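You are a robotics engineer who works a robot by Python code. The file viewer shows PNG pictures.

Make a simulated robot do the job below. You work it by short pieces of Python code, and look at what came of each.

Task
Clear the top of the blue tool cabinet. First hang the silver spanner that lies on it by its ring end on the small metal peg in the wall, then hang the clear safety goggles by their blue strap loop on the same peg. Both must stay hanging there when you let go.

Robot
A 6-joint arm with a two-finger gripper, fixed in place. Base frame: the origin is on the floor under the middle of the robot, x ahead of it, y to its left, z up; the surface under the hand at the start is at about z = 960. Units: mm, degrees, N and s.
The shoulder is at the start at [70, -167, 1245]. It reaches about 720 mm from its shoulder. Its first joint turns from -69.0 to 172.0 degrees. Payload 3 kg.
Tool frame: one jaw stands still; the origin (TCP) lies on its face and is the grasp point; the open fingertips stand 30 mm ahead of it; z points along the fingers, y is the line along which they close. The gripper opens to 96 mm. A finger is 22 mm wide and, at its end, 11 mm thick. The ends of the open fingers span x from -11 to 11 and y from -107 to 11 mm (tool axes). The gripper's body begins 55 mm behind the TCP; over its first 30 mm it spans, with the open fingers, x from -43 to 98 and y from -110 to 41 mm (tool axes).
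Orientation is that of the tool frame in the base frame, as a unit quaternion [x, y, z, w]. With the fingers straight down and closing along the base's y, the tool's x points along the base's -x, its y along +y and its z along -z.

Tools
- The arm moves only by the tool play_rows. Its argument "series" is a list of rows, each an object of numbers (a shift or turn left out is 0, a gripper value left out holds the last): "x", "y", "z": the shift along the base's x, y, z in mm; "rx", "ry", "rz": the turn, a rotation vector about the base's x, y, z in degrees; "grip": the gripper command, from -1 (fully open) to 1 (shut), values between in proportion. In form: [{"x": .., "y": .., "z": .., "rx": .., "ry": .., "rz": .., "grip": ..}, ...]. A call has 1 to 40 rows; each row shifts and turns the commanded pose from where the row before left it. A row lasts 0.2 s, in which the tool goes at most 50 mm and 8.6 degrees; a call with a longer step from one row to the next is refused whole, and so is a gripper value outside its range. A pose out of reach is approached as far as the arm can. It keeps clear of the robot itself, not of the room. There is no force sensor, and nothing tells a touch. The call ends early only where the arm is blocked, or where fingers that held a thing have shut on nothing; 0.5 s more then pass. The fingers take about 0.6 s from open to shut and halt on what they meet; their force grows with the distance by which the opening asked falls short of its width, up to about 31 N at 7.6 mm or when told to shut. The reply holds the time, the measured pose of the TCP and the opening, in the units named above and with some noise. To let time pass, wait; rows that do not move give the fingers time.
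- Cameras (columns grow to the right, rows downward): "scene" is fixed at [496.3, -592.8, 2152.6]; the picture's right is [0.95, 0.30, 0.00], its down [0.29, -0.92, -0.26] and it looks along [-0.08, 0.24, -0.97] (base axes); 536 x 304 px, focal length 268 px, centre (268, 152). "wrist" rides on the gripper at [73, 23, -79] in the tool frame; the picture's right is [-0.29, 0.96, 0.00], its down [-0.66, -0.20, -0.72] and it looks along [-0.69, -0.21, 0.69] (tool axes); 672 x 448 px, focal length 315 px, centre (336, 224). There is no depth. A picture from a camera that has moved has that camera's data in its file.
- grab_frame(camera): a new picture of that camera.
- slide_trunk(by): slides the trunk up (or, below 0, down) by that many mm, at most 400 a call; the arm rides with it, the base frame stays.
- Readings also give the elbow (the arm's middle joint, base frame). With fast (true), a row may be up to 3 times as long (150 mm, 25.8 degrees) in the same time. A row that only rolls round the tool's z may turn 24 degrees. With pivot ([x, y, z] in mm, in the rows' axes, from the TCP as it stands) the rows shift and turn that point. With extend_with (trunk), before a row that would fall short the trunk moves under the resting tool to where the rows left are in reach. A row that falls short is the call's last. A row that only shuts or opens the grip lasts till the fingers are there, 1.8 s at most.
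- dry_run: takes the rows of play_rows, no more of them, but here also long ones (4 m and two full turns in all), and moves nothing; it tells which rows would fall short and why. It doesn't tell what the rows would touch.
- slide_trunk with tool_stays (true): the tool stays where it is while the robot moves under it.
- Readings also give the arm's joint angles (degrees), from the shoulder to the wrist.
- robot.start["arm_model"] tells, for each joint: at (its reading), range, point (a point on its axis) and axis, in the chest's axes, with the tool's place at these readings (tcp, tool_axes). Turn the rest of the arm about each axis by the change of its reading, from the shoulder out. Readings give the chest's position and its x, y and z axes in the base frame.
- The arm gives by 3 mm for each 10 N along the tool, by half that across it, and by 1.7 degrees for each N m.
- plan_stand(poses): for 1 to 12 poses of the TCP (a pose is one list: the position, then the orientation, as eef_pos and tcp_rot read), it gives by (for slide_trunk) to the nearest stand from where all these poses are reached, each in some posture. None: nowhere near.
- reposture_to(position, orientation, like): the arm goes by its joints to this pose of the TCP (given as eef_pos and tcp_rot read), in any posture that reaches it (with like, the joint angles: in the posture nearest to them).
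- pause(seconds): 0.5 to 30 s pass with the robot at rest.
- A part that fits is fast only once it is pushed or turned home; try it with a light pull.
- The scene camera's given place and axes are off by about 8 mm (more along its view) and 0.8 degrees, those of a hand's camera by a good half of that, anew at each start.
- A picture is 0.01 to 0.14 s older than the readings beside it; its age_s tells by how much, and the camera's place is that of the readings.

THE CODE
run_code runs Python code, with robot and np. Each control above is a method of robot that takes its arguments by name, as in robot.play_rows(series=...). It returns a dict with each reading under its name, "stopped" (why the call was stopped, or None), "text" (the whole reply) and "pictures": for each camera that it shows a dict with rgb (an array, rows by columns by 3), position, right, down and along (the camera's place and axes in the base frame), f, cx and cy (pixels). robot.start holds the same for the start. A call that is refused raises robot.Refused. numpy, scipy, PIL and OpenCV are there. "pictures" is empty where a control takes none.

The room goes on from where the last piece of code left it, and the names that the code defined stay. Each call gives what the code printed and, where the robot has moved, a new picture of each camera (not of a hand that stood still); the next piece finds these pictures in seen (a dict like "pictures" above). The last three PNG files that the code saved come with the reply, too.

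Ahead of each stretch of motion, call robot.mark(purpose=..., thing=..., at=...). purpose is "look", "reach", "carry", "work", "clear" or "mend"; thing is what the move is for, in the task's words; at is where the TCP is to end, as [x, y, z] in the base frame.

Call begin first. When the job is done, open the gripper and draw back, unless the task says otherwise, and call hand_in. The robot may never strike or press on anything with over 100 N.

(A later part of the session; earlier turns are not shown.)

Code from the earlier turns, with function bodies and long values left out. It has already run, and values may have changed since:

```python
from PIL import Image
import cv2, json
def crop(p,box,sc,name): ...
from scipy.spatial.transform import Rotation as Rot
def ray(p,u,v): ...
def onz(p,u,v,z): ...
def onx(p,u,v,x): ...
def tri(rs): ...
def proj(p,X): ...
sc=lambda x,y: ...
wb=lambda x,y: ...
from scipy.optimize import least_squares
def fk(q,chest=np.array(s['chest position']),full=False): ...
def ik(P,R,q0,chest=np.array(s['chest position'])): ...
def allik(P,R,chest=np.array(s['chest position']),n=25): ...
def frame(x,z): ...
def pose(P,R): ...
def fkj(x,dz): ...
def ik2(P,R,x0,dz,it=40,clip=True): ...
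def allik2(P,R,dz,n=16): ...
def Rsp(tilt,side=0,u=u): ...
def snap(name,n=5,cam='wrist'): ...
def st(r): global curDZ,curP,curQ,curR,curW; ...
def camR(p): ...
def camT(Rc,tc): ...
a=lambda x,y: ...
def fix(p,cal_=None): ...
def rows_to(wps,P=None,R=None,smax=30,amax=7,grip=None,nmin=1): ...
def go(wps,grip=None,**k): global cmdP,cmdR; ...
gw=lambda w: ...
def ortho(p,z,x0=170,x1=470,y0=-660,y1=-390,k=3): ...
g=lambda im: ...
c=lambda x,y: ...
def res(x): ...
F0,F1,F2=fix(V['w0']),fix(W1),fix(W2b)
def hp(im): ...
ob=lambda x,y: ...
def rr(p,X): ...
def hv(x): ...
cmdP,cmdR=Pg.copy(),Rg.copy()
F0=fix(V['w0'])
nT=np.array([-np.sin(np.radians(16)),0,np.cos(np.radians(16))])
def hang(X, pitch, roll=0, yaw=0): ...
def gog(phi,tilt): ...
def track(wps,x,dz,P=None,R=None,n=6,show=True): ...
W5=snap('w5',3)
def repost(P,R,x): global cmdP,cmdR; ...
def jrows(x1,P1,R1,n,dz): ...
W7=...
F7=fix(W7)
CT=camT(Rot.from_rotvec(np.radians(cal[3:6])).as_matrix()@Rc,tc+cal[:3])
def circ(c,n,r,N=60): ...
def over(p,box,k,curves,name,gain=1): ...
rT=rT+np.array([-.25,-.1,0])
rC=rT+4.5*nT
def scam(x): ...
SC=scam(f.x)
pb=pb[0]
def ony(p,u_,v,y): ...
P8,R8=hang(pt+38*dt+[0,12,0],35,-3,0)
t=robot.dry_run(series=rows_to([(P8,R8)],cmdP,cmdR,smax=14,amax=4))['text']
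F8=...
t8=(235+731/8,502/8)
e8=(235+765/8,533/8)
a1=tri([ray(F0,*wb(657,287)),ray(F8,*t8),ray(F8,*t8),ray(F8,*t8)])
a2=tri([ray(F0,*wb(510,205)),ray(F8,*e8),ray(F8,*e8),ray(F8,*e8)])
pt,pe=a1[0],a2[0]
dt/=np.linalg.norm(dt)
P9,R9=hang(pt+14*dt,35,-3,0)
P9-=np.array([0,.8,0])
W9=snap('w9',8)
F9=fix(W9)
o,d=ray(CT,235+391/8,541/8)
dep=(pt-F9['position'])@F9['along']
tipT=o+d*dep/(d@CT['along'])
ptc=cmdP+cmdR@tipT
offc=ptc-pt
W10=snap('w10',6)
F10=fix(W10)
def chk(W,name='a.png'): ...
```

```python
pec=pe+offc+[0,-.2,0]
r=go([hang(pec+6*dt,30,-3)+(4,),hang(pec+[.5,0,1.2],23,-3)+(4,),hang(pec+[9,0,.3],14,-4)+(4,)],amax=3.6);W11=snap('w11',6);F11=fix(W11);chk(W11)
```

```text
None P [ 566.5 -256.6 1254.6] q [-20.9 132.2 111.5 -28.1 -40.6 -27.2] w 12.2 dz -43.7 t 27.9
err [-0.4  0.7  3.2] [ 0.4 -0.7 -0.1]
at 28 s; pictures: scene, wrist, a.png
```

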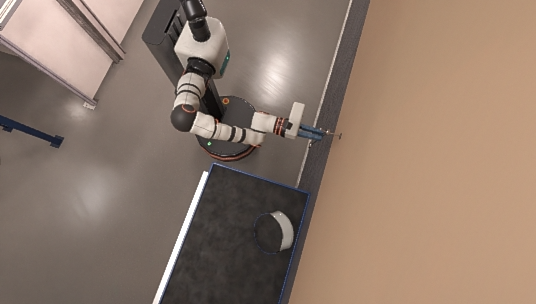

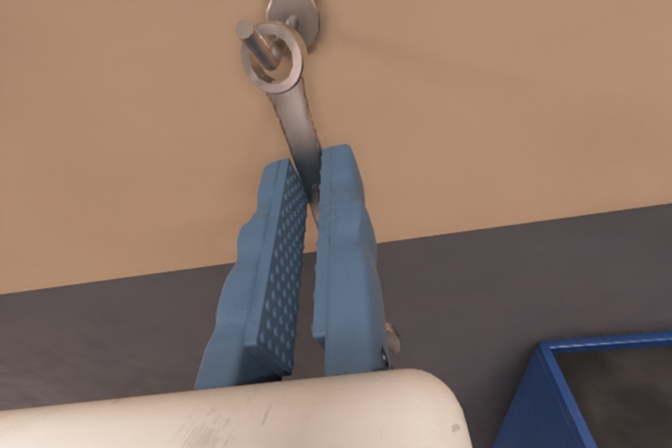

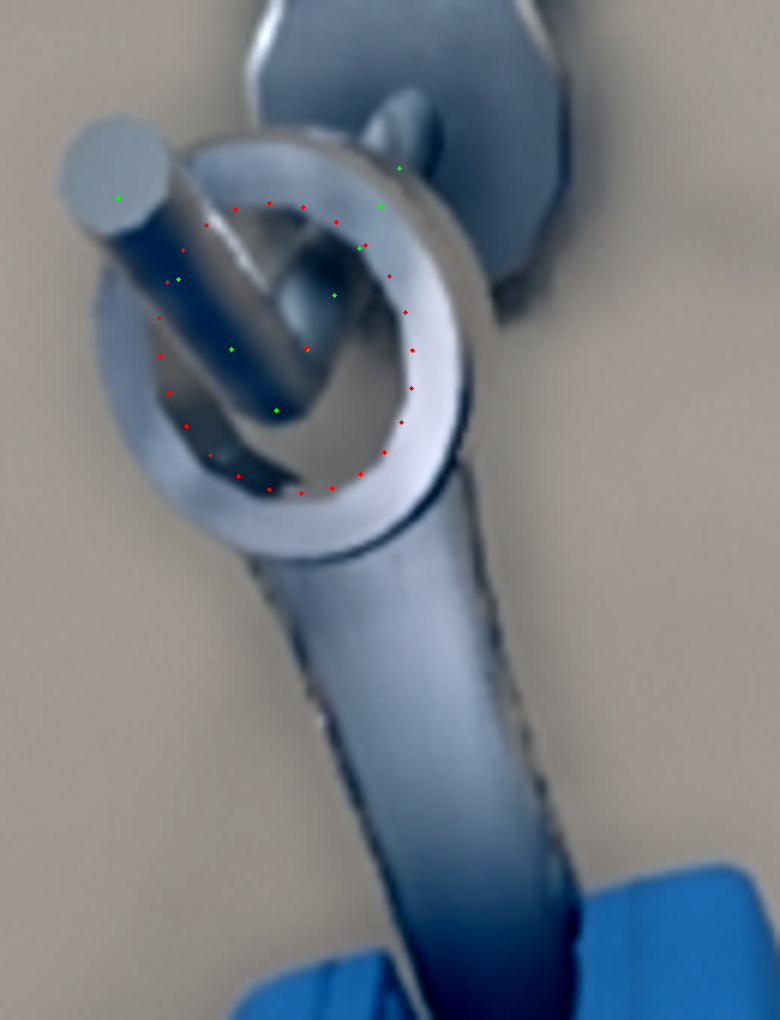

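```python
k=lambda x,y:(225+x/6,y/6)
print(F11['P']-cmdP,np.degrees(Rot.from_matrix(F11['R']@cmdR.T).as_rotvec()))
T=[ray(F0,*wb(657,287)),ray(F8,*t8),ray(F9,235+391/8,541/8),ray(F10,*k(272,327)),ray(F11,*k(116,176))];print(tri(T),tri(T[1:]))
B=[ray(F0,*wb(510,205)),ray(F8,*e8),ray(F10,*k(360,372)),ray(F11,*k(278,372))];print(tri(B),tri(B[1:]))
Z=[ray(F0,*wb(335,412)),ray(F7,276.3,123.3),ray(F11,*k(410,125))];print(tri(Z))
for F in(F10,F11):print('ring',F['P']+F['R']@rC)
print('ring by tcp',curP+curR@rC,'cmd',cmdP+cmdR@rC)
# depth of the tip from its size
for nm,C,q,wd in(('10',F10,k(272,327),98),('11',F11,k(116,176),110)):
    o,d=ray(C,*q)
    for L in range(80,125,4):
        X=o+d*L;uv=proj(C,circ(X,dt,2.5));print(nm,X,round(np.ptp(uv[:,0])*6),round(np.ptp(uv[:,1])*6),end=' | ')
    print()
crop(np.concatenate([w['rgb'][310:370,375:415] for w in(W7,W9,W10,W11)],1),(0,0,160,60),8,'a.png')
```

```text
[-0.2 -0.3  3. ] [ 0.4 -0.5 -0.3]
(array([ 582.7, -249.4, 1310.1]), [1.9, 0.4, 0.9, 0.8, 1.5]) (array([ 580. , -249.8, 1311.9]), [0.6, 0.8, 0.4, 0.5])
(array([ 597.2, -248.9, 1297.1]), [2.0, 0.6, 1.1, 2.1]) (array([ 592.9, -249.5, 1300.1]), [0.5, 0.5, 1.0])
(array([ 653.9, -249.2, 1298. ]), [1.5, 0.6, 1.3])
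ring [ 590.8 -247.3 1303.4]
ring [ 606.3 -248.7 1297.9]
ring by tcp [ 606.  -247.5 1298.2] cmd [ 606.9 -247.9 1294.5]
10 [ 557.1 -256.9 1326.9] 133 154 | 10 [ 560.3 -255.9 1324.8] 126 146 | 10 [ 563.6 -254.8 1322.7] 121 140 | 10 [ 566.8 -253.8 1320.6] 115 134 | 10 [ 570.1 -252.7 1318.5] 111 128 | 10 [ 573.3 -251.7 1316.4] 106 123 | 10 [ 576.5 -250.6 1314.3] 102 118 | 10 [ 579.8 -249.6 1312.2] 98 114 | 10 [ 583.  -248.5 1310.1] 95 110 | 10 [ 586.3 -247.5 1308. ] 92 106 | 10 [ 589.5 -246.4 1305.9] 88 103 | 10 [ 592.7 -245.4 1303.8] 86 99 | 
11 [ 566.5 -254.7 1314. ] 133 145 | 11 [ 570.2 -253.5 1313.4] 127 138 | 11 [ 574.  -252.3 1312.9] 121 132 | 11 [ 577.8 -251.  1312.3] 116 126 | 11 [ 581.5 -249.8 1311.8] 111 121 | 11 [ 585.3 -248.6 1311.2] 107 116 | 11 [ 589.1 -247.4 1310.7] 103 112 | 11 [ 592.8 -246.2 1310.1] 99 108 | 11 [ 596.6 -244.9 1309.5] 95 104 | 11 [ 600.4 -243.7 1309. ] 92 100 | 11 [ 604.2 -242.5 1308.4] 89 97 | 11 [ 607.9 -241.3 1307.9] 86 94 |
at 28 s; pictures: a.png
```

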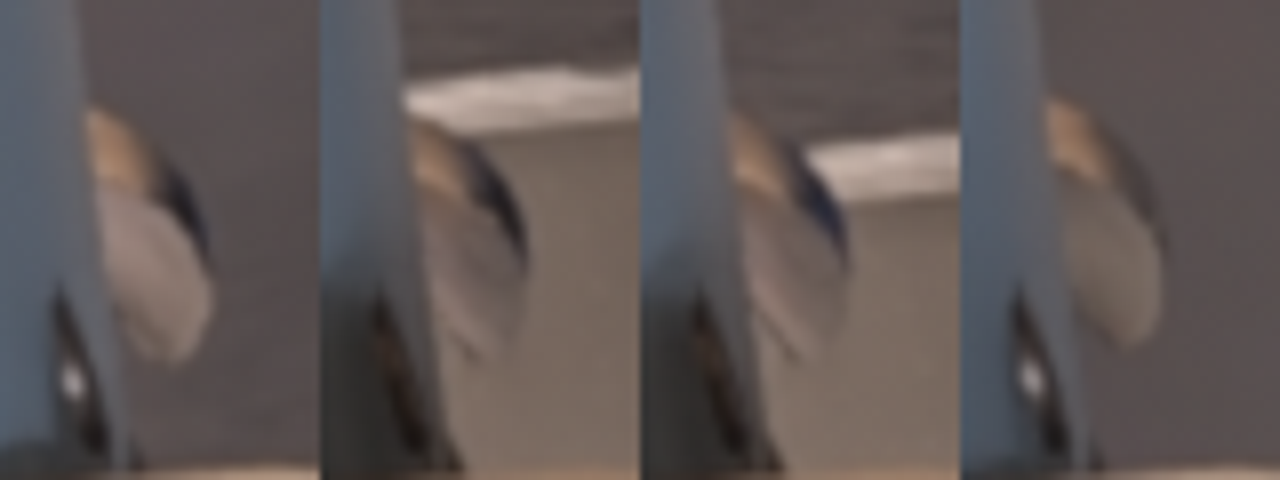

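```python
pt=np.array([580.5,-249.7,1311.8]);pe=np.array([594,-249.4,1299.3]);print(onz(F11,*k(410,125),1299.3));pb=np.array([650,-249.4,1299.3])
wps=[hang([610,-248.7,1298.7],13,-4)+(4,),hang([638,-249.2,1299],5,-4)+(6,)]
track(wps,curQ,curDZ)
t=robot.dry_run(series=rows_to(wps,cmdP,cmdR))['text'];print(t)
if t.startswith('every'):
    r=go(wps);W12=snap('w12',6);F12=fix(W12);offc=np.zeros(3);chk(W12)
    print(F12['P']+F12['R']@rC)
```

```text
[ 653.9 -249.1 1299.3]
[ 570.8 -258.1 1254.9] [-21. 133. 110. -30. -40. -25.] err 0.1 sv 58
[ 605.3 -258.6 1250.2] [-33. 143.  99. -34. -51. -10.] err 0.0 sv 60
every row is in reach
None P [ 603.8 -259.3 1250.5] q [-32.5 142.3  99.6 -34.2 -50.8 -10.3] w 12.2 dz -43.8 t 30.5
err [-1.5 -0.7  0.3] [0.1 0.4 0.2]
[ 637.6 -249.8 1300.5]
at 30 s; pictures: scene, wrist, a.png
```

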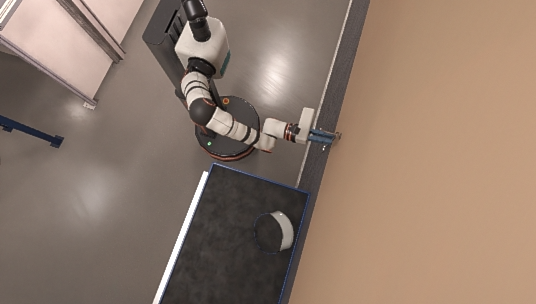

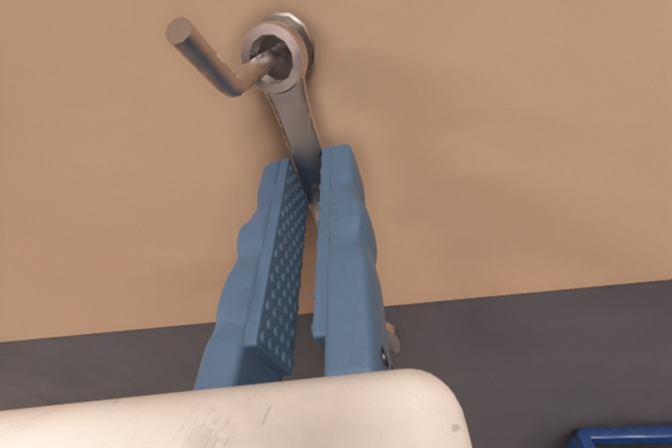

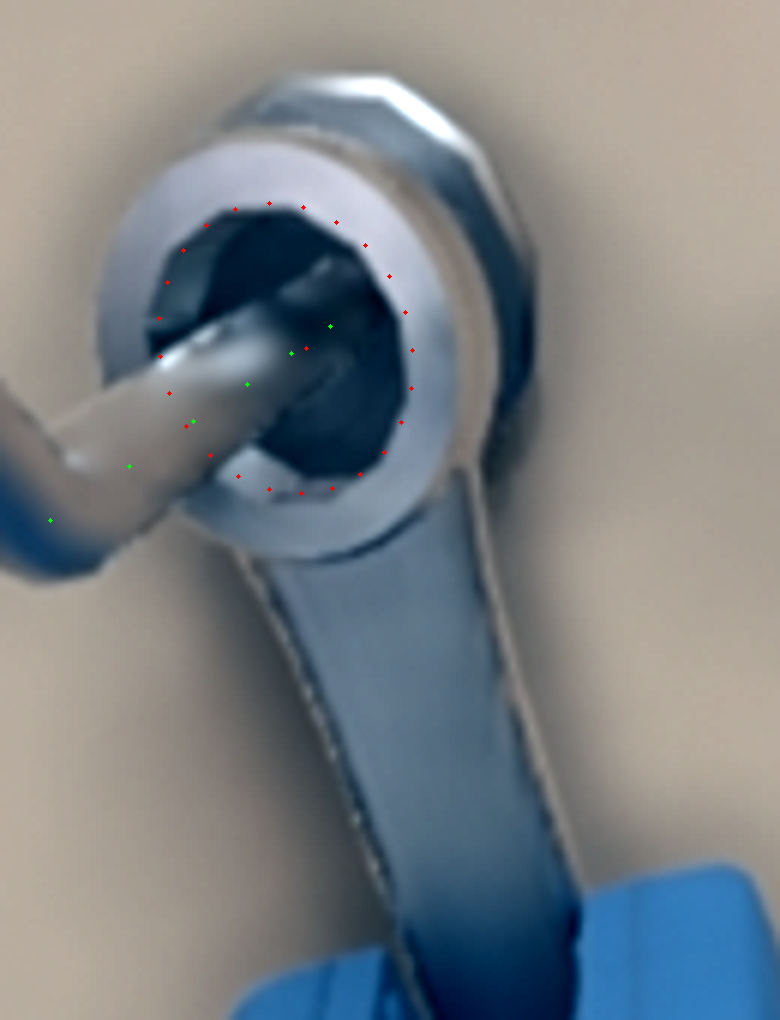

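```python
edge={'11':(F11,[k(250,85),k(262,20),k(565,80),k(567,185),k(530,268),k(530,0)]),'12':(F12,[k(290,76),k(385,76),k(478,150),k(536,262),k(533,365),k(230,120)])}
def rs(x):
    o=[]
    for F,pts in edge.values():
        for q in pts:
            X=onx(F,*q,x[0]);o.append(np.hypot(X[1]-x[1],X[2]-x[2])-x[3])
    return np.r_[o,(x[1]+249.4)*2,(x[2]-1299.8)*2]
f=least_squares(rs,[650,-249.4,1299.5,11]);print(f.x,f.fun)
T.append(ray(F12,179.5,31));print(tri(T[1:]));B.append(ray(F12,*k(55,515)));print(tri(B[1:]))
Sx=snap('s12',6,'scene');crop(Sx,(290,110,360,170),14,'a.png')
crop(Sx,(245,203,301,259),18,'b.png')
crop(W7,(572,190,672,350),6,'c.png')
```

```text
[ 651.9 -249.5 1300.    12.1] [-0.6 -0.6 -0.4  0.   0.7 -0.4  0.8  0.9  0.2 -0.1 -0.7  0.2 -0.2  0.4]
(array([ 579.1, -250.2, 1312.6]), [0.7, 0.8, 0.4, 0.6, 0.9])
(array([ 592.2, -250. , 1300.8]), [0.9, 0.8, 0.8, 1.2])
at 30 s; pictures: a.png, b.png, c.png
```

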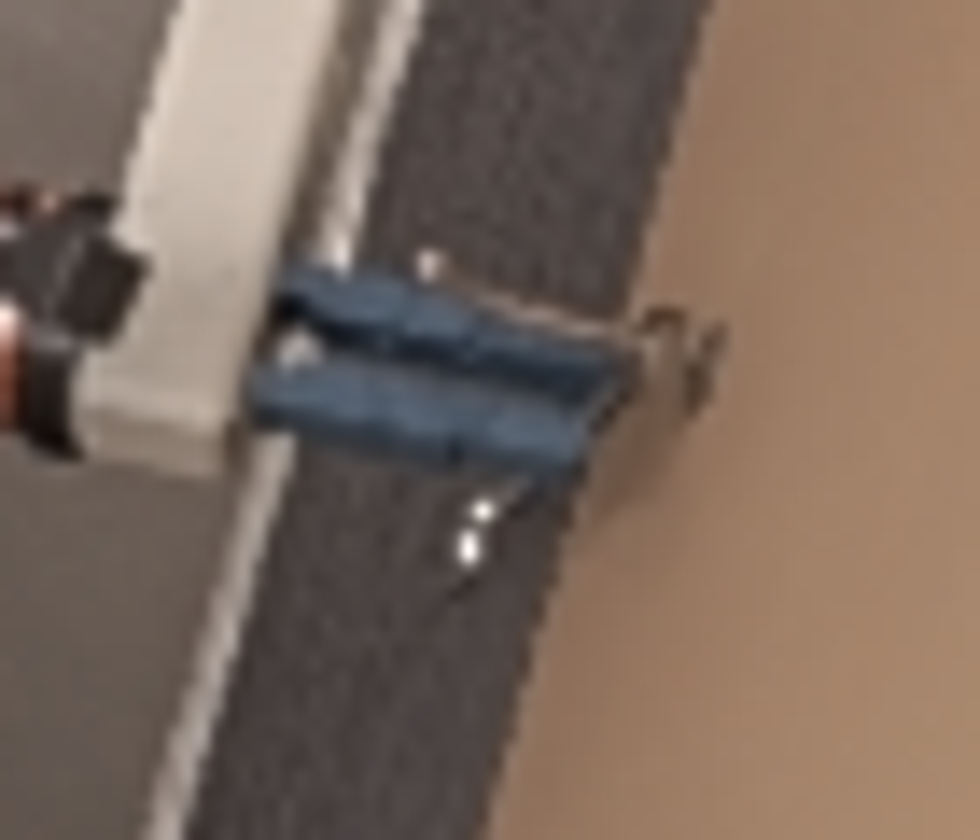

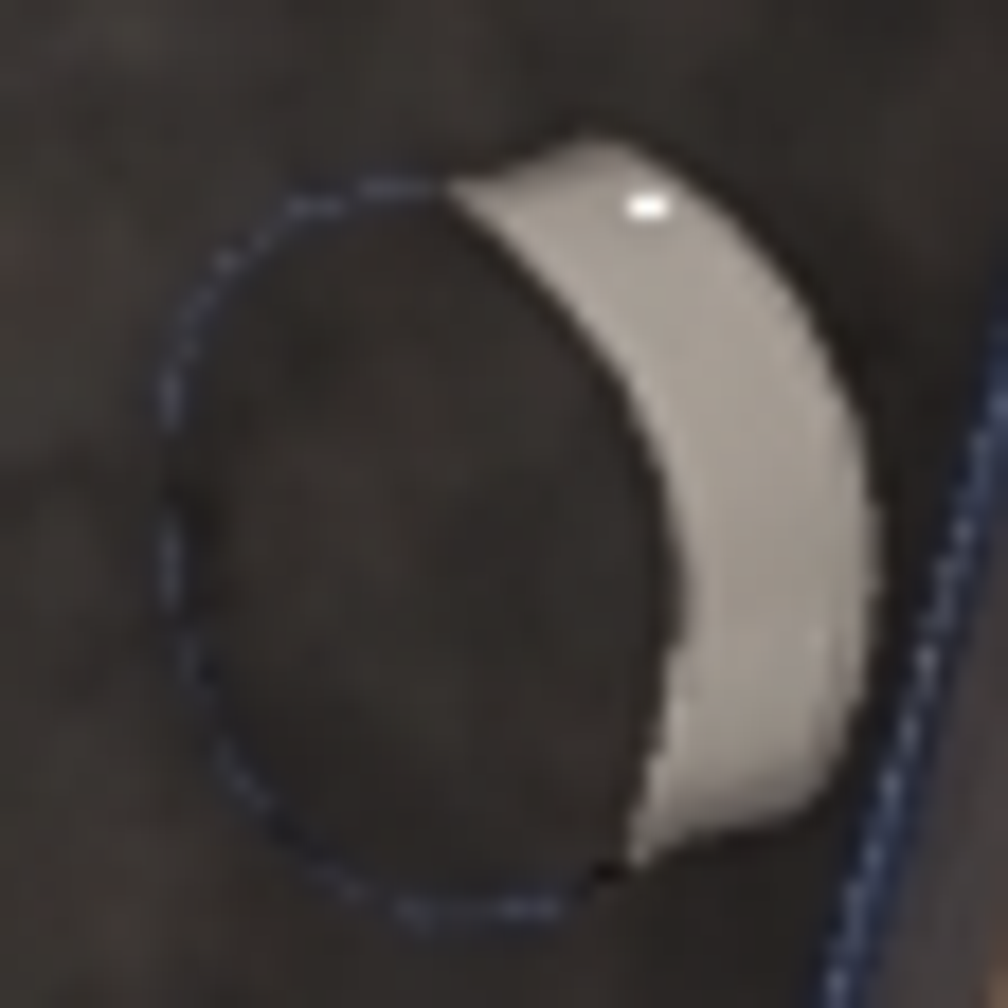

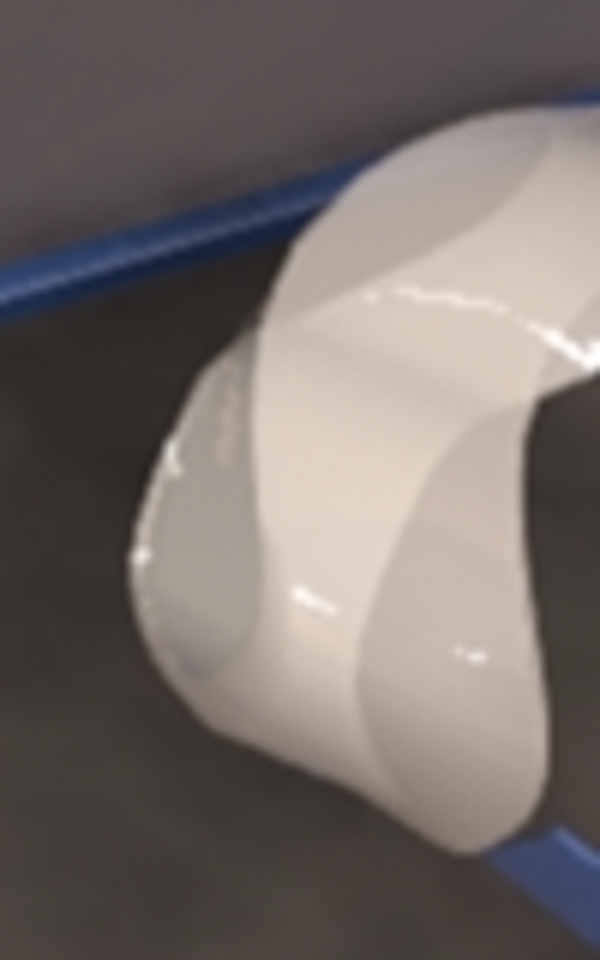

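```python
pt=np.array([579.5,-250,1312.4]);pe=np.array([592.6,-249.8,1300.4]);pb=np.array([651,-249.5,1300.])
F5=fix(W5);SC2=dict(SC);SC2['rgb']=Sx['rgb']
def bluemask(p,box):
    im=cv2.resize(p['rgb'][box[1]:box[3],box[0]:box[2]],None,fx=4,fy=4,interpolation=cv2.INTER_CUBIC).astype(float)
    return (im[...,2]-im[...,0])>14
views=[(F0,(185,100,285,212)),(F1,(545,305,672,448)),(F2,(545,372,672,448)),(F5,(545,280,672,448))]
EP=[]
for p,box in views:
    m=bluemask(p,box).astype(np.uint8);cs,_=cv2.findContours(m,cv2.RETR_EXTERNAL,cv2.CHAIN_APPROX_NONE);c_=max(cs,key=len)[:,0,:]
    ok=(c_[:,0]>3)&(c_[:,1]>3)&(c_[:,0]<m.shape[1]-4)&(c_[:,1]<m.shape[0]-4);q=(c_[ok][::12]+.5)/4+box[:2]
    if p is F0:q=q[~((q[:,0]>272)|((q[:,0]>224)&(q[:,1]>180)))]
    EP.append(q)
sp=np.array([(400,187),(315,208),(230,263),(170,400),(168,560),(187,660),(240,785),(345,888),(425,915),(530,908)])/18+[245,203]
def gframe(x):
    return Rot.from_euler('z',x[3],degrees=True).as_matrix()@Rot.from_euler('yx',[-x[4],x[5]],degrees=True).as_matrix()
def strap(x,h,ph=np.linspace(-125,125,300)):
    ph=np.radians(np.atleast_1d(ph));return x[:3]+np.c_[-x[6]*np.cos(ph),x[7]*np.sin(ph),np.full(len(ph),h*x[8]/2)]@gframe(x).T
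def pd(q,c_):
    a_=c_[:-1][None];d=(c_[1:]-c_[:-1])[None];w=q[:,None]-a_;t=np.clip((w*d).sum(2)/(d*d).sum(2),0,1);return np.linalg.norm(w-t[...,None]*d,axis=2).min(1)
e1=tri([ray(SC2,245+445/18,203+185/18),ray(F0,170+655/6,90+275/6),ray(F7,572+500/6,190+850/6)]);e2=tri([ray(SC2,245+635/18,203+865/18),ray(F0,170+358/6,90+665/6)]);print(e1,e2)
d=e1[0]-e2[0];yaw0=np.degrees(np.arctan2(-d[0],d[1]));print(yaw0,np.linalg.norm(d))
def rs(x):
    o=[np.minimum(pd(q,proj(p,strap(x,1))),pd(q,proj(p,strap(x,-1)))) for (p,b),q in zip(views,EP)]
    return np.r_[np.concatenate(o),3*pd(sp,proj(SC2,strap(x,.5))),(x[3]-yaw0)*5,x[5]*3]
f=least_squares(rs,[530,-635,980,32,10,0,70,72,18],loss='soft_l1');gx=f.x;print(gx,np.sqrt(np.mean(f.fun**2)))
for ph in(0,20,40,60,90):print(ph,strap(gx,-1,ph),strap(gx,1,ph))
ims=[cv2.resize(over(p,b,5,[(proj(p,strap(gx,h,np.linspace(-110,110,45))),(255,0,0)) for h in(1,-1)],None),None,fx=1,fy=1) for p,b in[(F0,(185,100,312,243)),(F1,(545,305,672,448)),(F5,(545,280,672,423))]]
Image.fromarray(np.concatenate(ims,1)).save('a.png')
```

```text
(array([ 503.4, -553.1,  985.5]), [0.5, 1.5, 1.7]) (array([ 589.6, -684.2,  994.8]), [0.6, 0.6])
33.30270327544032 157.16804904276412
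[ 529.  -639.3  980.7   47.     8.6    0.    60.8   89.6   22.8] 3.8306250677659395
0 [[ 489.2 -682.   960.4]] [[ 486.8 -684.5  983. ]]
20 [[ 469.2 -658.5  961. ]] [[ 466.9 -661.   983.5]]
40 [[ 456.6 -632.5  962.5]] [[ 454.3 -635.   985.1]]
60 [[ 452.9 -607.2  965. ]] [[ 450.6 -609.7  987.5]]
90 [[ 464.6 -577.   969.5]] [[ 462.3 -579.5  992. ]]
at 30 s; pictures: a.png
```

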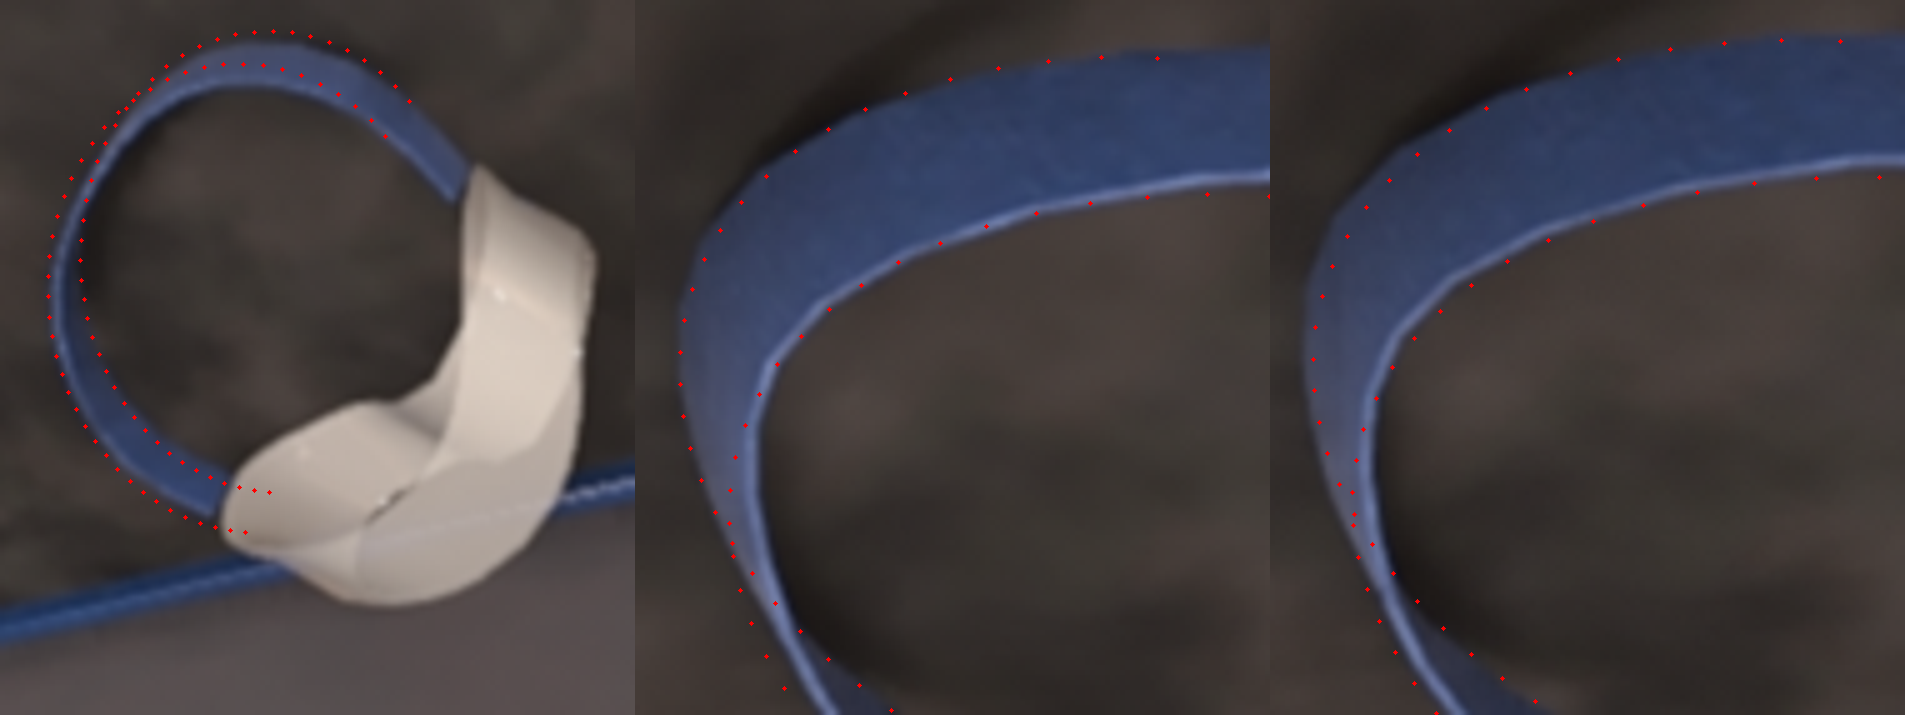

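```python
def mk(y):return np.r_[y[:3],yaw0,y[3],0,y[4:7]]
def rs(y):
    x=mk(y);o=[w*np.minimum(pd(q,proj(p,strap(x,1))),pd(q,proj(p,strap(x,-1)))) for (p,b),q,w in zip(views,EP,(1,.5,.3,.5))]
    return np.r_[np.concatenate(o),3*pd(sp,proj(SC2,strap(x,.5)))]
f=least_squares(rs,[535,-628,985,10,70,78,22],loss='soft_l1');gx=mk(f.x);print(gx,np.sqrt(np.mean(f.fun**2)))
for ph in(0,20,40,60,90):print(ph,strap(gx,-1,ph),strap(gx,1,ph))
ims=[over(p,b,5,[(proj(p,strap(gx,h,np.linspace(-100,100,41))),(255,0,0)) for h in(1,-1)],None) for p,b in[(F0,(185,100,312,243)),(F1,(545,305,672,448)),(F5,(545,280,672,423))]]
Image.fromarray(np.concatenate(ims,1)).save('a.png')
def gog(phi,tilt,lean=0,x=None):
    x=gx if x is None else x
    n=gframe(x)[:,2];p0=strap(x,-1,phi)[0];tan=strap(x,-1,phi-1)[0]-strap(x,-1,phi+1)[0];tan/=np.linalg.norm(tan);a=np.radians(tilt)
    R=Rot.from_rotvec(tan*np.radians(lean)).as_matrix()@frame(tan,-n*np.cos(a)+tan*np.sin(a))
    return p0+2*n-R@np.array([-11,-1,30]),R
def Mh(x=None):return np.c_[[0,0,-1.],[0,-1,0],[-1,0,0]]@gframe(gx if x is None else x).T
print(np.linalg.det(Mh()))
for dz in(-44,-100):
  for phi,tilt in((25,35),(25,42),(25,50),(35,42),(35,50)):
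    P,R=gog(phi,tilt);Ph=np.array([604,-250,1304])+Mh()@(P-strap(gx,0,0)[0])
    print(dz,phi,tilt,P,allik2(P,R,dz,30),'|',allik2(Ph,Mh()@R,dz,30))
```

```text
[ 522.6 -636.5  982.7   33.3   14.2    0.    60.4   81.7   24.3] 1.4790620141861741
0 [[ 476.2 -667.   956. ]] [[ 471.2 -670.3  979.6]]
20 [[ 463.8 -641.7  956.9]] [[ 458.8 -645.   980.5]]
40 [[ 458.8 -615.6  959.5]] [[ 453.8 -618.9  983.1]]
60 [[ 461.8 -591.8  963.5]] [[ 456.8 -595.1  987. ]]
90 [[ 480.2 -566.6  970.9]] [[ 475.2 -569.8  994.4]]
1.0
-44 25 35 [ 452.  -631.9  989.7] [[42, 62, 41, -145, 68, 38], [39, 51, 56, 23, -75, -126], [-61, 118, 41, -36, 34, 38], [-54, 123, 66, 107, -28, -98]] | [[-25, 133, 98, 94, 49, 136], [48, 42, 71, -73, 50, -130], [44, 48, 98, 90, -43, 83], [-29, 137, 71, -102, -53, -12]]
-44 25 42 [ 451.3 -628.2  988.8] [[32, 64, 52, -146, 65, 49], [30, 52, 65, 19, -72, -118], [-55, 118, 48, -58, 29, 58], [-49, 117, 75, 73, -30, -71]] | [[-32, 134, 90, 86, 59, 144], [52, 40, 63, -66, 58, -139], [48, 48, 89, 106, -49, 69], [-36, 138, 62, -102, -64, -7]]
-44 25 50 [ 450.7 -624.1  987.3] [[24, 65, 61, -152, 63, 60], [23, 51, 71, 11, -69, -109], [-54, 121, 54, -84, 27, 85], [-49, 114, 79, 50, -35, -52]] | [[-42, 137, 78, 83, 73, 152], [59, 37, 50, -63, 69, -148], [55, 46, 76, 116, -60, 56], [-46, 141, 48, -99, -77, -2]]
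-44 35 42 [ 450.4 -614.7  990.5] [[36, 61, 54, -154, 74, 57], [34, 47, 64, 12, -79, -112], [-56, 122, 48, -62, 36, 71], [-50, 121, 76, 79, -36, -65]] | [[-35, 134, 90, 92, 65, 146], [48, 40, 63, -58, 53, -140], [45, 50, 88, 115, -42, 67], [-39, 136, 61, -96, -67, -6]]
-44 35 50 [ 450.3 -610.4  989.1] [[30, 61, 63, -161, 73, 66], [-51, 120, 81, 61, -41, -49], [29, 45, 68, 3, -77, -106], [-56, 126, 54, -81, 35, 92]] | [[-45, 137, 78, 90, 78, 153], [55, 37, 51, -54, 65, -148], [51, 47, 75, 125, -55, 54], [-50, 139, 48, -92, -80, -1]]
-100 25 35 [ 452.  -631.9  989.7] [[50, 63, 44, -149, 77, 36], [47, 52, 57, 21, -83, -130], [-49, 118, 41, -45, 43, 41], [-42, 122, 68, 105, -37, -102]] | [[-21, 136, 94, 90, 45, 146], [60, 41, 67, -81, 55, -122], [56, 43, 94, 83, -53, 88], [-24, 141, 67, -106, -51, -1]]
-100 25 42 [ 451.3 -628.2  988.8] [[39, 66, 55, -147, 74, 46], [37, 53, 68, 20, -80, -121], [-43, 117, 49, -66, 38, 57], [-36, 115, 77, 77, -40, -82]] | [[-27, 136, 86, 83, 56, 154], [64, 39, 58, -74, 62, -133], [60, 44, 86, 97, -56, 76], [-31, 141, 58, -106, -62, 2]]
-100 25 50 [ 450.7 -624.1  987.3] [[30, 69, 64, -150, 70, 57], [28, 54, 75, 14, -77, -113], [-40, 118, 57, -88, 36, 79], [-35, 110, 83, 56, -45, -67]] | [[-37, 138, 73, 81, 70, 160], [70, 36, 44, -70, 72, -143], [66, 43, 73, 107, -65, 63], [-41, 143, 44, -102, -75, 7]]
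-100 35 42 [ 450.4 -614.7  990.5] [[43, 63, 57, -156, 82, 54], [42, 49, 66, 11, -87, -116], [-45, 121, 50, -67, 44, 69], [-39, 120, 78, 82, -45, -74]] | [[-29, 135, 87, 90, 60, 153], [59, 39, 59, -67, 56, -132], [55, 47, 86, 104, -48, 77], [-33, 139, 58, -99, -64, 2]]
-100 35 50 [ 450.3 -610.4  989.1] [[36, 64, 65, -160, 81, 62], [-38, 118, 84, 64, -49, -60], [35, 48, 71, 4, -84, -110], [-43, 124, 56, -85, 43, 87]] | [[-39, 138, 75, 89, 74, 160], [65, 36, 47, -61, 67, -142], [61, 45, 73, 116, -58, 63], [-44, 141, 45, -95, -76, 7]]
at 30 s; pictures: a.png
```

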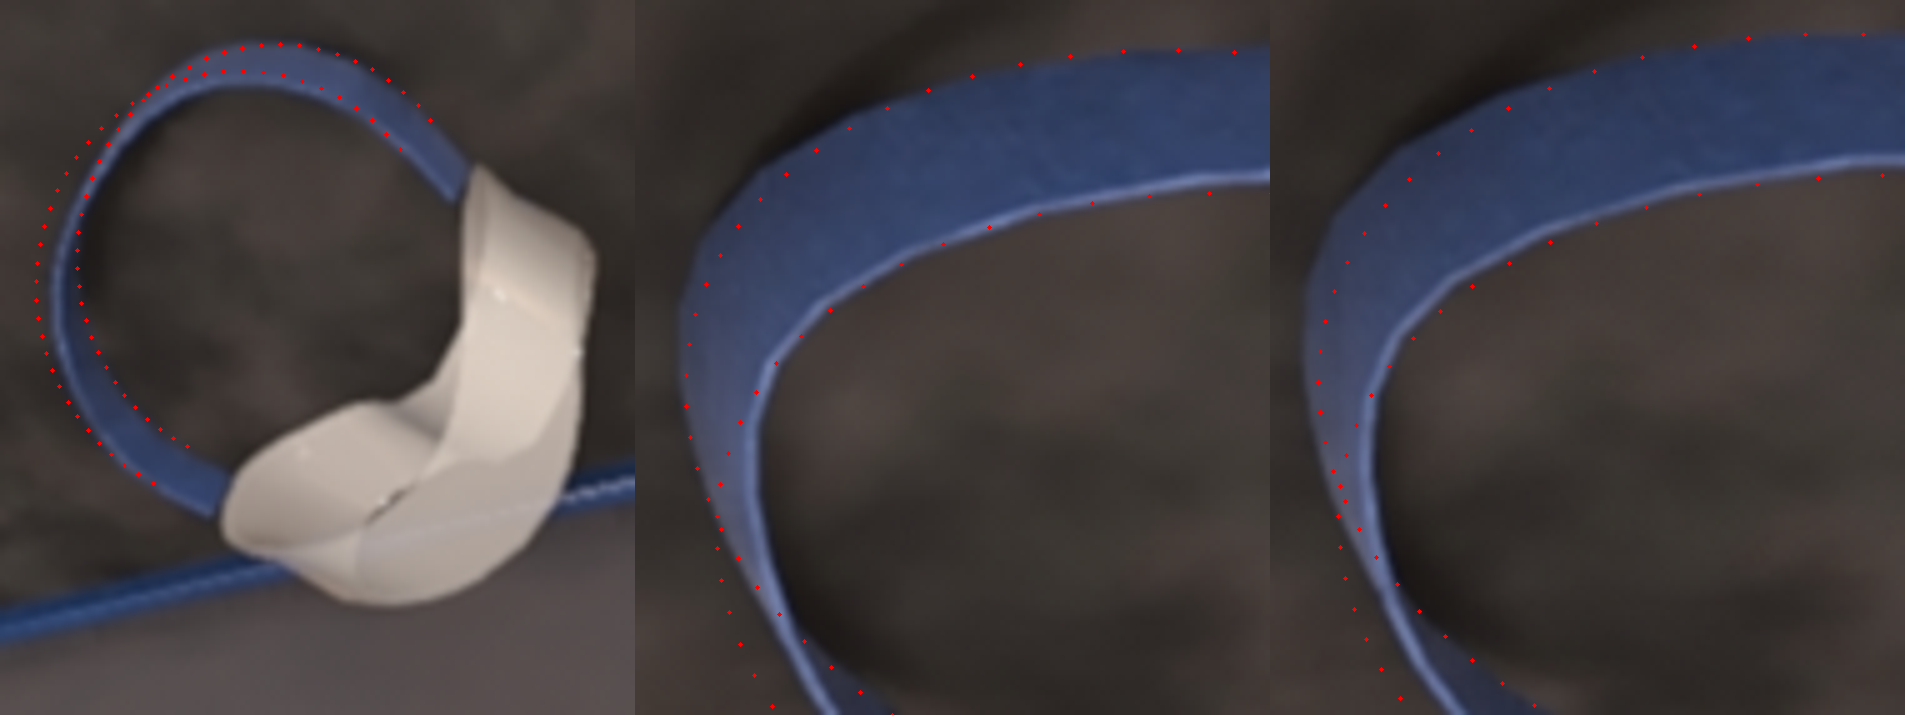

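```python
Pf,Rf=hang([641,-249.2,1295.8],4,-4)
robot.mark(purpose='carry',thing='silver spanner',at=Pf.tolist())
r=go([(Pf,Rf,3)])
Pc1=Pf+[-22,-4,-2];Pc2=Pf+[-75,-35,-12];Rc2=hang(pt,14,-4,-6)[1]
track([(Pc1,Rf),(Pc2,Rc2)],curQ,curDZ)
robot.mark(purpose='clear',thing='silver spanner',at=Pc2.tolist())
r=robot.play_rows(series=[dict(grip=gw(34))]);st(r);W13=snap('w13',3);crop(W13,(150,0,430,380),2,'a.png')
r=go([(Pc1,Rf,11),(Pc2,Rc2,22)]);W14=snap('w14',4)
```

```text
None P [ 609.  -257.8 1246.1] q [-34.5 143.3  98.4 -34.2 -53.2  -8.9] w 12.2 dz -43.8 t 31.2
err [-0.1  0.8 -0.4] [0.4 0.1 0.1]
[ 587.1 -262.6 1244.5] [-32. 138. 103. -36. -54. -14.] err 0.1 sv 71
[ 534.1 -293.6 1234.5] [-16. 111. 120. -21. -43. -55.] err 0.0 sv 43
None P [ 607.  -258.  1247.4] q [-34.5 143.3  98.4 -34.3 -53.2  -9.3] w 34.1 dz -43.8 t 31.7
None P [ 533.  -295.6 1234.3] q [-15.1 110.3 120.6 -20.8 -43.2 -56.3] w 34.1 dz -43.3 t 34.1
err [-1.1 -2.  -0.2] [-0.1  0.2  0.1]
at 34 s; pictures: scene, wrist, a.png
```

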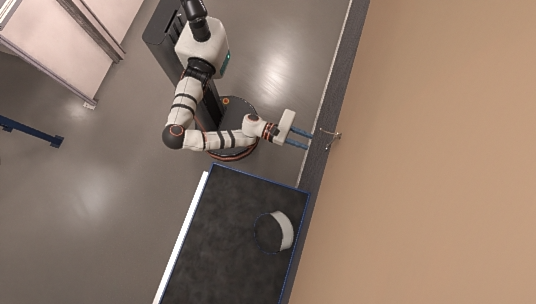

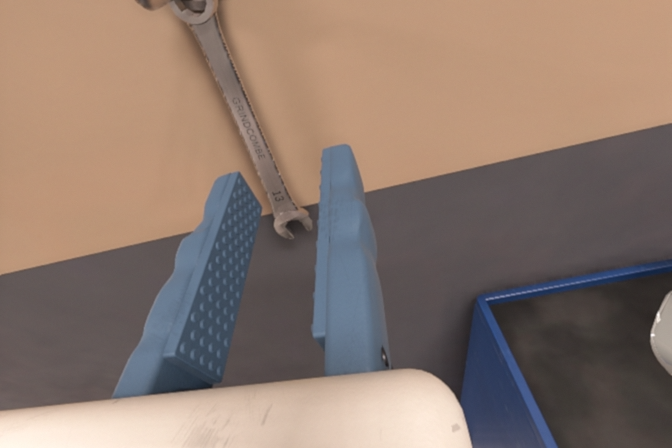

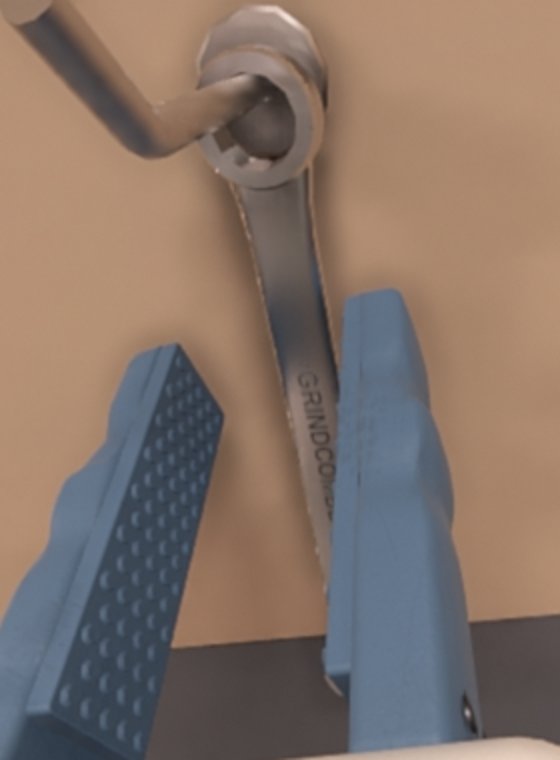

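```python
PG,RG=gog(28,42)
Pp=PG+np.array([-8,18,60]);xp,e=ik2(Pp,RG,[-49,117,75,73,-30,-71],curDZ);print(xp,e,RG*100)
track([(PG,RG)],xp,curDZ,Pp,RG)
wps=jrows(xp,Pp,RG,20,curDZ)
for (p,R,_),t in list(zip(wps,np.linspace(0,1,21)[1:]))[1::2]:
    _,_,J,ps=fkj(curQ+(xp-curQ)*t,curDZ);print(p,p+R@[0,0,30],'elbow',ps[2],'wrist',ps[4],round(np.linalg.svd(J)[1][-1]*np.sign(np.linalg.det(J))))
rows=rows_to(wps,cmdP,cmdR,amax=50);print(max(np.linalg.norm([q['rx'],q['ry'],q['rz']]) for q in rows),robot.dry_run(series=rows)['text'])
track([(Pp,RG)],curQ,curDZ,n=20);rows=rows_to([(Pp,RG)],cmdP,cmdR);print(len(rows),robot.dry_run(series=rows)['text'])
print(proj(CT,(strap(gx,1,np.arange(-90,91,30))-Pp)@RG))
```

```text
[-28.  110.2  85.4  68.8 -49.2 -76.5] 0.003488558452387051 [[  2.2 -95.5  29.7]
 [-81.3 -19.  -55. ]
 [ 58.2 -22.9 -78.1]]
[ 450.8 -624.1  989.3] [-49. 118.  76.  74. -32. -69.] err 0.0 sv 35
[ 544.4 -336.7 1219.2] [ 573.7 -343.  1217.8] elbow [ 121.8 -413.3 1281.5] wrist [ 356.6 -295.7 1229. ] 45
[ 549.  -379.2 1202.2] [ 577.1 -388.8 1198.2] elbow [ 123.6 -413.3 1280.2] wrist [ 368.9 -316.9 1228.2] 48
[ 548.2 -420.  1183.7] [ 574.6 -432.6 1177.1] elbow [ 125.3 -413.3 1279. ] wrist [ 379.2 -339.4 1226.6] 51
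[ 542.3 -458.4 1164.3] [ 566.6 -473.4 1155. ] elbow [ 127.  -413.4 1277.7] wrist [ 387.3 -362.8 1224.1] 53
[ 532.1 -493.6 1144.3] [ 553.8 -510.4 1132.3] elbow [ 128.7 -413.4 1276.3] wrist [ 393.  -386.7 1220.9] 56
[ 518.1 -525.  1124.2] [ 537.2 -543.  1109.6] elbow [ 130.4 -413.4 1275. ] wrist [ 396.3 -410.8 1217. ] 57
[ 501.2 -552.1 1104.3] [ 517.6 -570.6 1087.2] elbow [ 132.  -413.4 1273.5] wrist [ 397.1 -434.6 1212.7] 55
[ 482.4 -574.7 1085. ] [ 496.1 -593.1 1065.6] elbow [ 133.6 -413.4 1272.1] wrist [ 395.7 -457.9 1207.9] 51
[ 462.6 -592.7 1066.5] [ 473.8 -610.4 1045. ] elbow [ 135.1 -413.4 1270.6] wrist [ 392.1 -480.4 1202.9] 45
[ 442.8 -606.1 1049.3] [ 451.7 -622.6 1025.9] elbow [ 136.6 -413.4 1269.1] wrist [ 386.5 -501.6 1197.7] 40
4.661450013345721 every row is in reach
[ 442.8 -606.1 1049.3] [-28. 110.  85.  69. -49. -76.] err 19.8 sv 0
13 would fall short: row 6, 7, 8, 9, 11 (row 6: the arm can't take that pose from this posture; short by 20.0 mm and 4.0 degrees; another posture of the arm reaches the last pose; with extend_with the robot looks for a place from which the rows are in reach)
[[163.6  24.8]
 [212.2   3.9]
 [272.5  21. ]
 [326.7  74.1]
 [356.8 147.9]
 [353.4 218.5]
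 [319.4 264.5]]
at 34 s; pictures: scene, wrist
```

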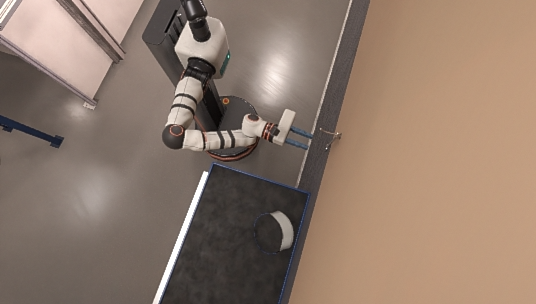

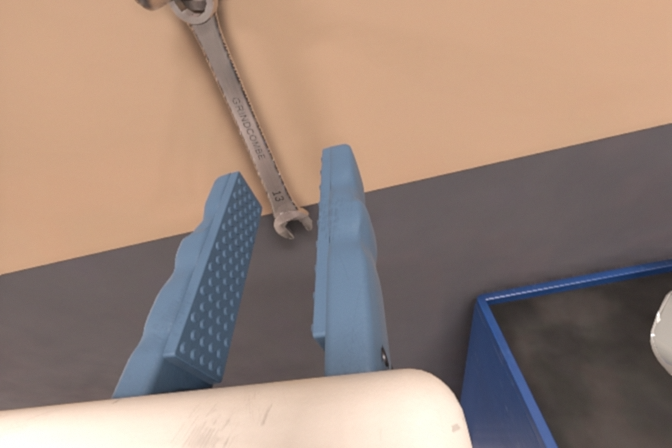

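```python
robot.mark(purpose='reach',thing='safety goggles (blue strap loop)',at=PG.tolist())
r=go(jrows(xp,Pp,RG,14,curDZ),amax=8.59);W15=snap('w15',6);F15=fix(W15)
over(W15,(0,0,672,448),2,[(proj(F15,strap(gx,h,np.linspace(-100,100,41))),(255,0,0)) for h in(1,-1)],'a.png');
```

```text
None P [ 441.9 -605.8 1048.7] q [-26.5 109.   86.6  67.1 -50.7 -76.3] w 34.1 dz -43.5 t 37.5
err [-0.9  0.3 -0.6] [ 0.  -0.   0.2]
at 38 s; pictures: scene, wrist, a.png
```

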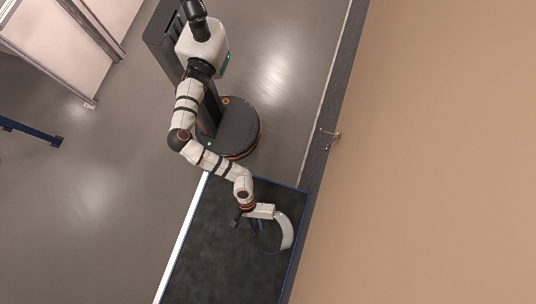

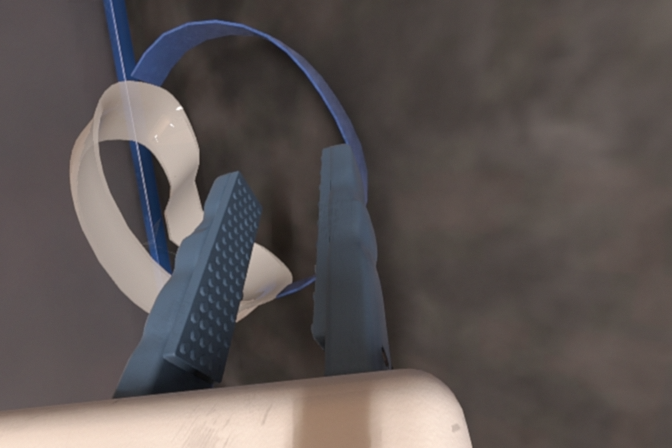

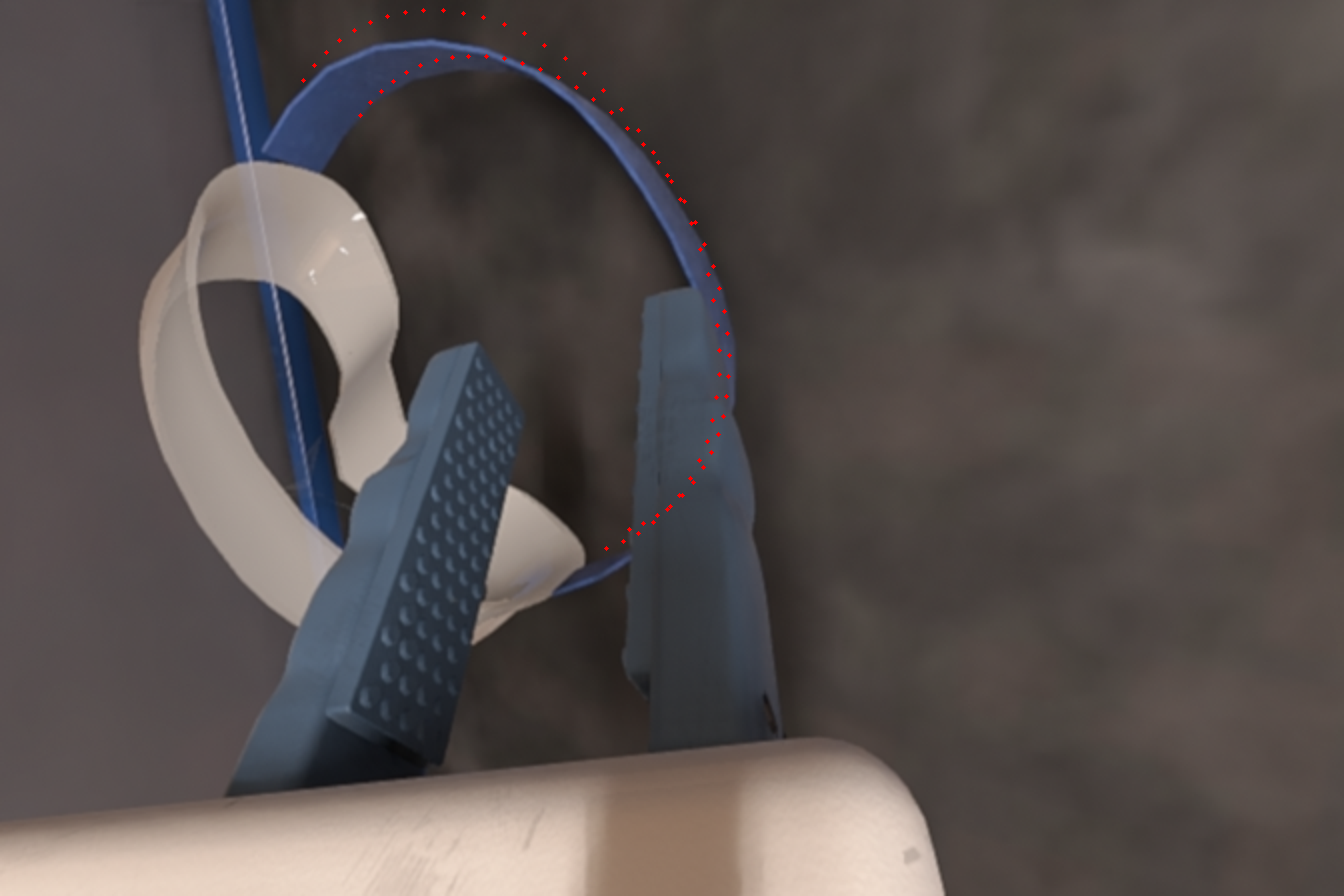

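```python
S15=snap('s15',6,'scene')
crop(np.concatenate([Sx['rgb'][200:262,242:304],S15['rgb'][200:262,242:304]],1),(0,0,124,62),12,'b.png')
top15=np.array([(264,152),(283,115),(300,93),(326,68),(376,47),(432,42),(490,53),(540,75),(590,107),(612,135),(640,172),(665,218),(690,275),(600,577),(562,593)])/2
bot15=np.array([(330,162),(358,118),(385,93),(425,77),(470,70),(640,155),(675,200),(710,262),(730,320),(735,380)])/2
top1=np.array([(1260,177),(1200,180),(1035,210),(910,253),(822,304),(770,363),(752,430),(752,495),(768,570),(795,640),(825,700)])/5-[127,0]+[545,305]
bot1=np.array([(1260,48),(1125,52),(985,68),(860,108),(765,170),(702,240),(679,310),(683,390),(703,475)])/5-[127,0]+[545,305]
top5=np.array([(1890,162),(1685,188),(1550,228),(1453,279),(1395,338),(1372,405),(1370,475),(1385,560),(1415,635),(1455,700)])/5-[254,0]+[545,280]
bot5=np.array([(1890,35),(1760,38),(1630,55),(1500,93),(1400,150),(1335,220),(1305,290),(1305,380),(1325,470)])/5-[254,0]+[545,280]
top0=np.array([(632,295),(560,215),(480,172),(390,160),(300,180),(230,237),(180,330),(158,410),(165,490),(215,585),(280,645),(335,675)])/6+[170,90]
bot0=np.array([(650,262),(590,195),(520,135),(420,110),(330,125),(270,175),(195,450),(230,530),(300,600),(355,630)])/6+[170,90]
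def strap(x,h,ph=np.linspace(-125,125,300)):
    ph=np.radians(np.atleast_1d(ph));k_=1+(x[9]*np.sin(2*ph)**2 if len(x)>9 else 0)
    return x[:3]+np.c_[-x[6]*np.cos(ph)*k_,x[7]*np.sin(ph)*k_,np.full(len(ph),h*x[8]/2)]@gframe(x).T
E1=[(F0,(170+640/6,90+280/6)),(F7,(572+520/6,190+840/6)),(F15,(283,292)),(SC2,(245+445/18,203+185/18))]
E2=[(F0,(170+352/6,90+657/6)),(F15,(146,81.5)),(SC2,(245+625/18,203+870/18))]
print(tri([ray(p,*q) for p,q in E1]),tri([ray(p,*q) for p,q in E2]))
e1,e2=tri([ray(p,*q) for p,q in E1])[0],tri([ray(p,*q) for p,q in E2])[0]
def rs(x):
    o=[]
    for p,tp,bt,w in((F15,top15,bot15,1),(F1,top1,bot1,.7),(F5,top5,bot5,.7),(F0,top0,bot0,.7)):
        o+=[w*pd(tp,proj(p,strap(x,1))),w*pd(bt,proj(p,strap(x,-1)))]
    return np.r_[np.concatenate(o),1.5*pd(sp,proj(SC2,strap(x,.5))),(strap(x,0,x[10])[0]-e1)/2,(strap(x,0,-x[10])[0]-e2)/2,x[5]*2]
f=least_squares(rs,[535,-628,985,33,12,0,70,78,20,0,100]);gx=f.x;print(gx,gx[9],np.sqrt(np.mean(f.fun**2)))
for ph in(0,20,30,40,60,90):print(ph,strap(gx,-1,ph),strap(gx,1,ph))
ims=[over(p,b,5,[(proj(p,strap(gx,h,np.linspace(-100,100,41))),(255,0,0)) for h in(1,-1)],None) for p,b in[(F0,(185,100,312,243)),(F1,(545,305,672,448)),(F5,(545,280,672,423))]]
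Image.fromarray(np.concatenate(ims,1)).save('c.png')
over(W15,(60,0,400,330),3,[(proj(F15,strap(gx,h,np.linspace(-100,100,41))),(255,0,0)) for h in(1,-1)],'a.png');
```

```text
(array([ 501.8, -552.7,  993.6]), [2.9, 1.5, 2.1, 2.2]) (array([ 587.6, -683.6,  993.6]), [0.9, 3.6, 2.8])
[ 527.3 -628.8  985.7   40.5   11.5   -0.7   64.5   82.9   22.1    0.
  109.5] 0.03823275414014234 2.1544186791061866
0 [[ 481.1 -668.6  962. ]] [[ 477.6 -671.2  983.6]]
20 [[ 464.6 -644.8  962.2]] [[ 461.1 -647.5  983.9]]
30 [[ 458.7 -631.7  962.9]] [[ 455.2 -634.3  984.5]]
40 [[ 455.1 -618.1  964. ]] [[ 451.6 -620.8  985.6]]
60 [[ 456.5 -592.4  967.4]] [[ 452.9 -595.1  989. ]]
90 [[ 475.2 -564.4  973.9]] [[ 471.7 -567.1  995.5]]
at 38 s; pictures: b.png, c.png, a.png
```

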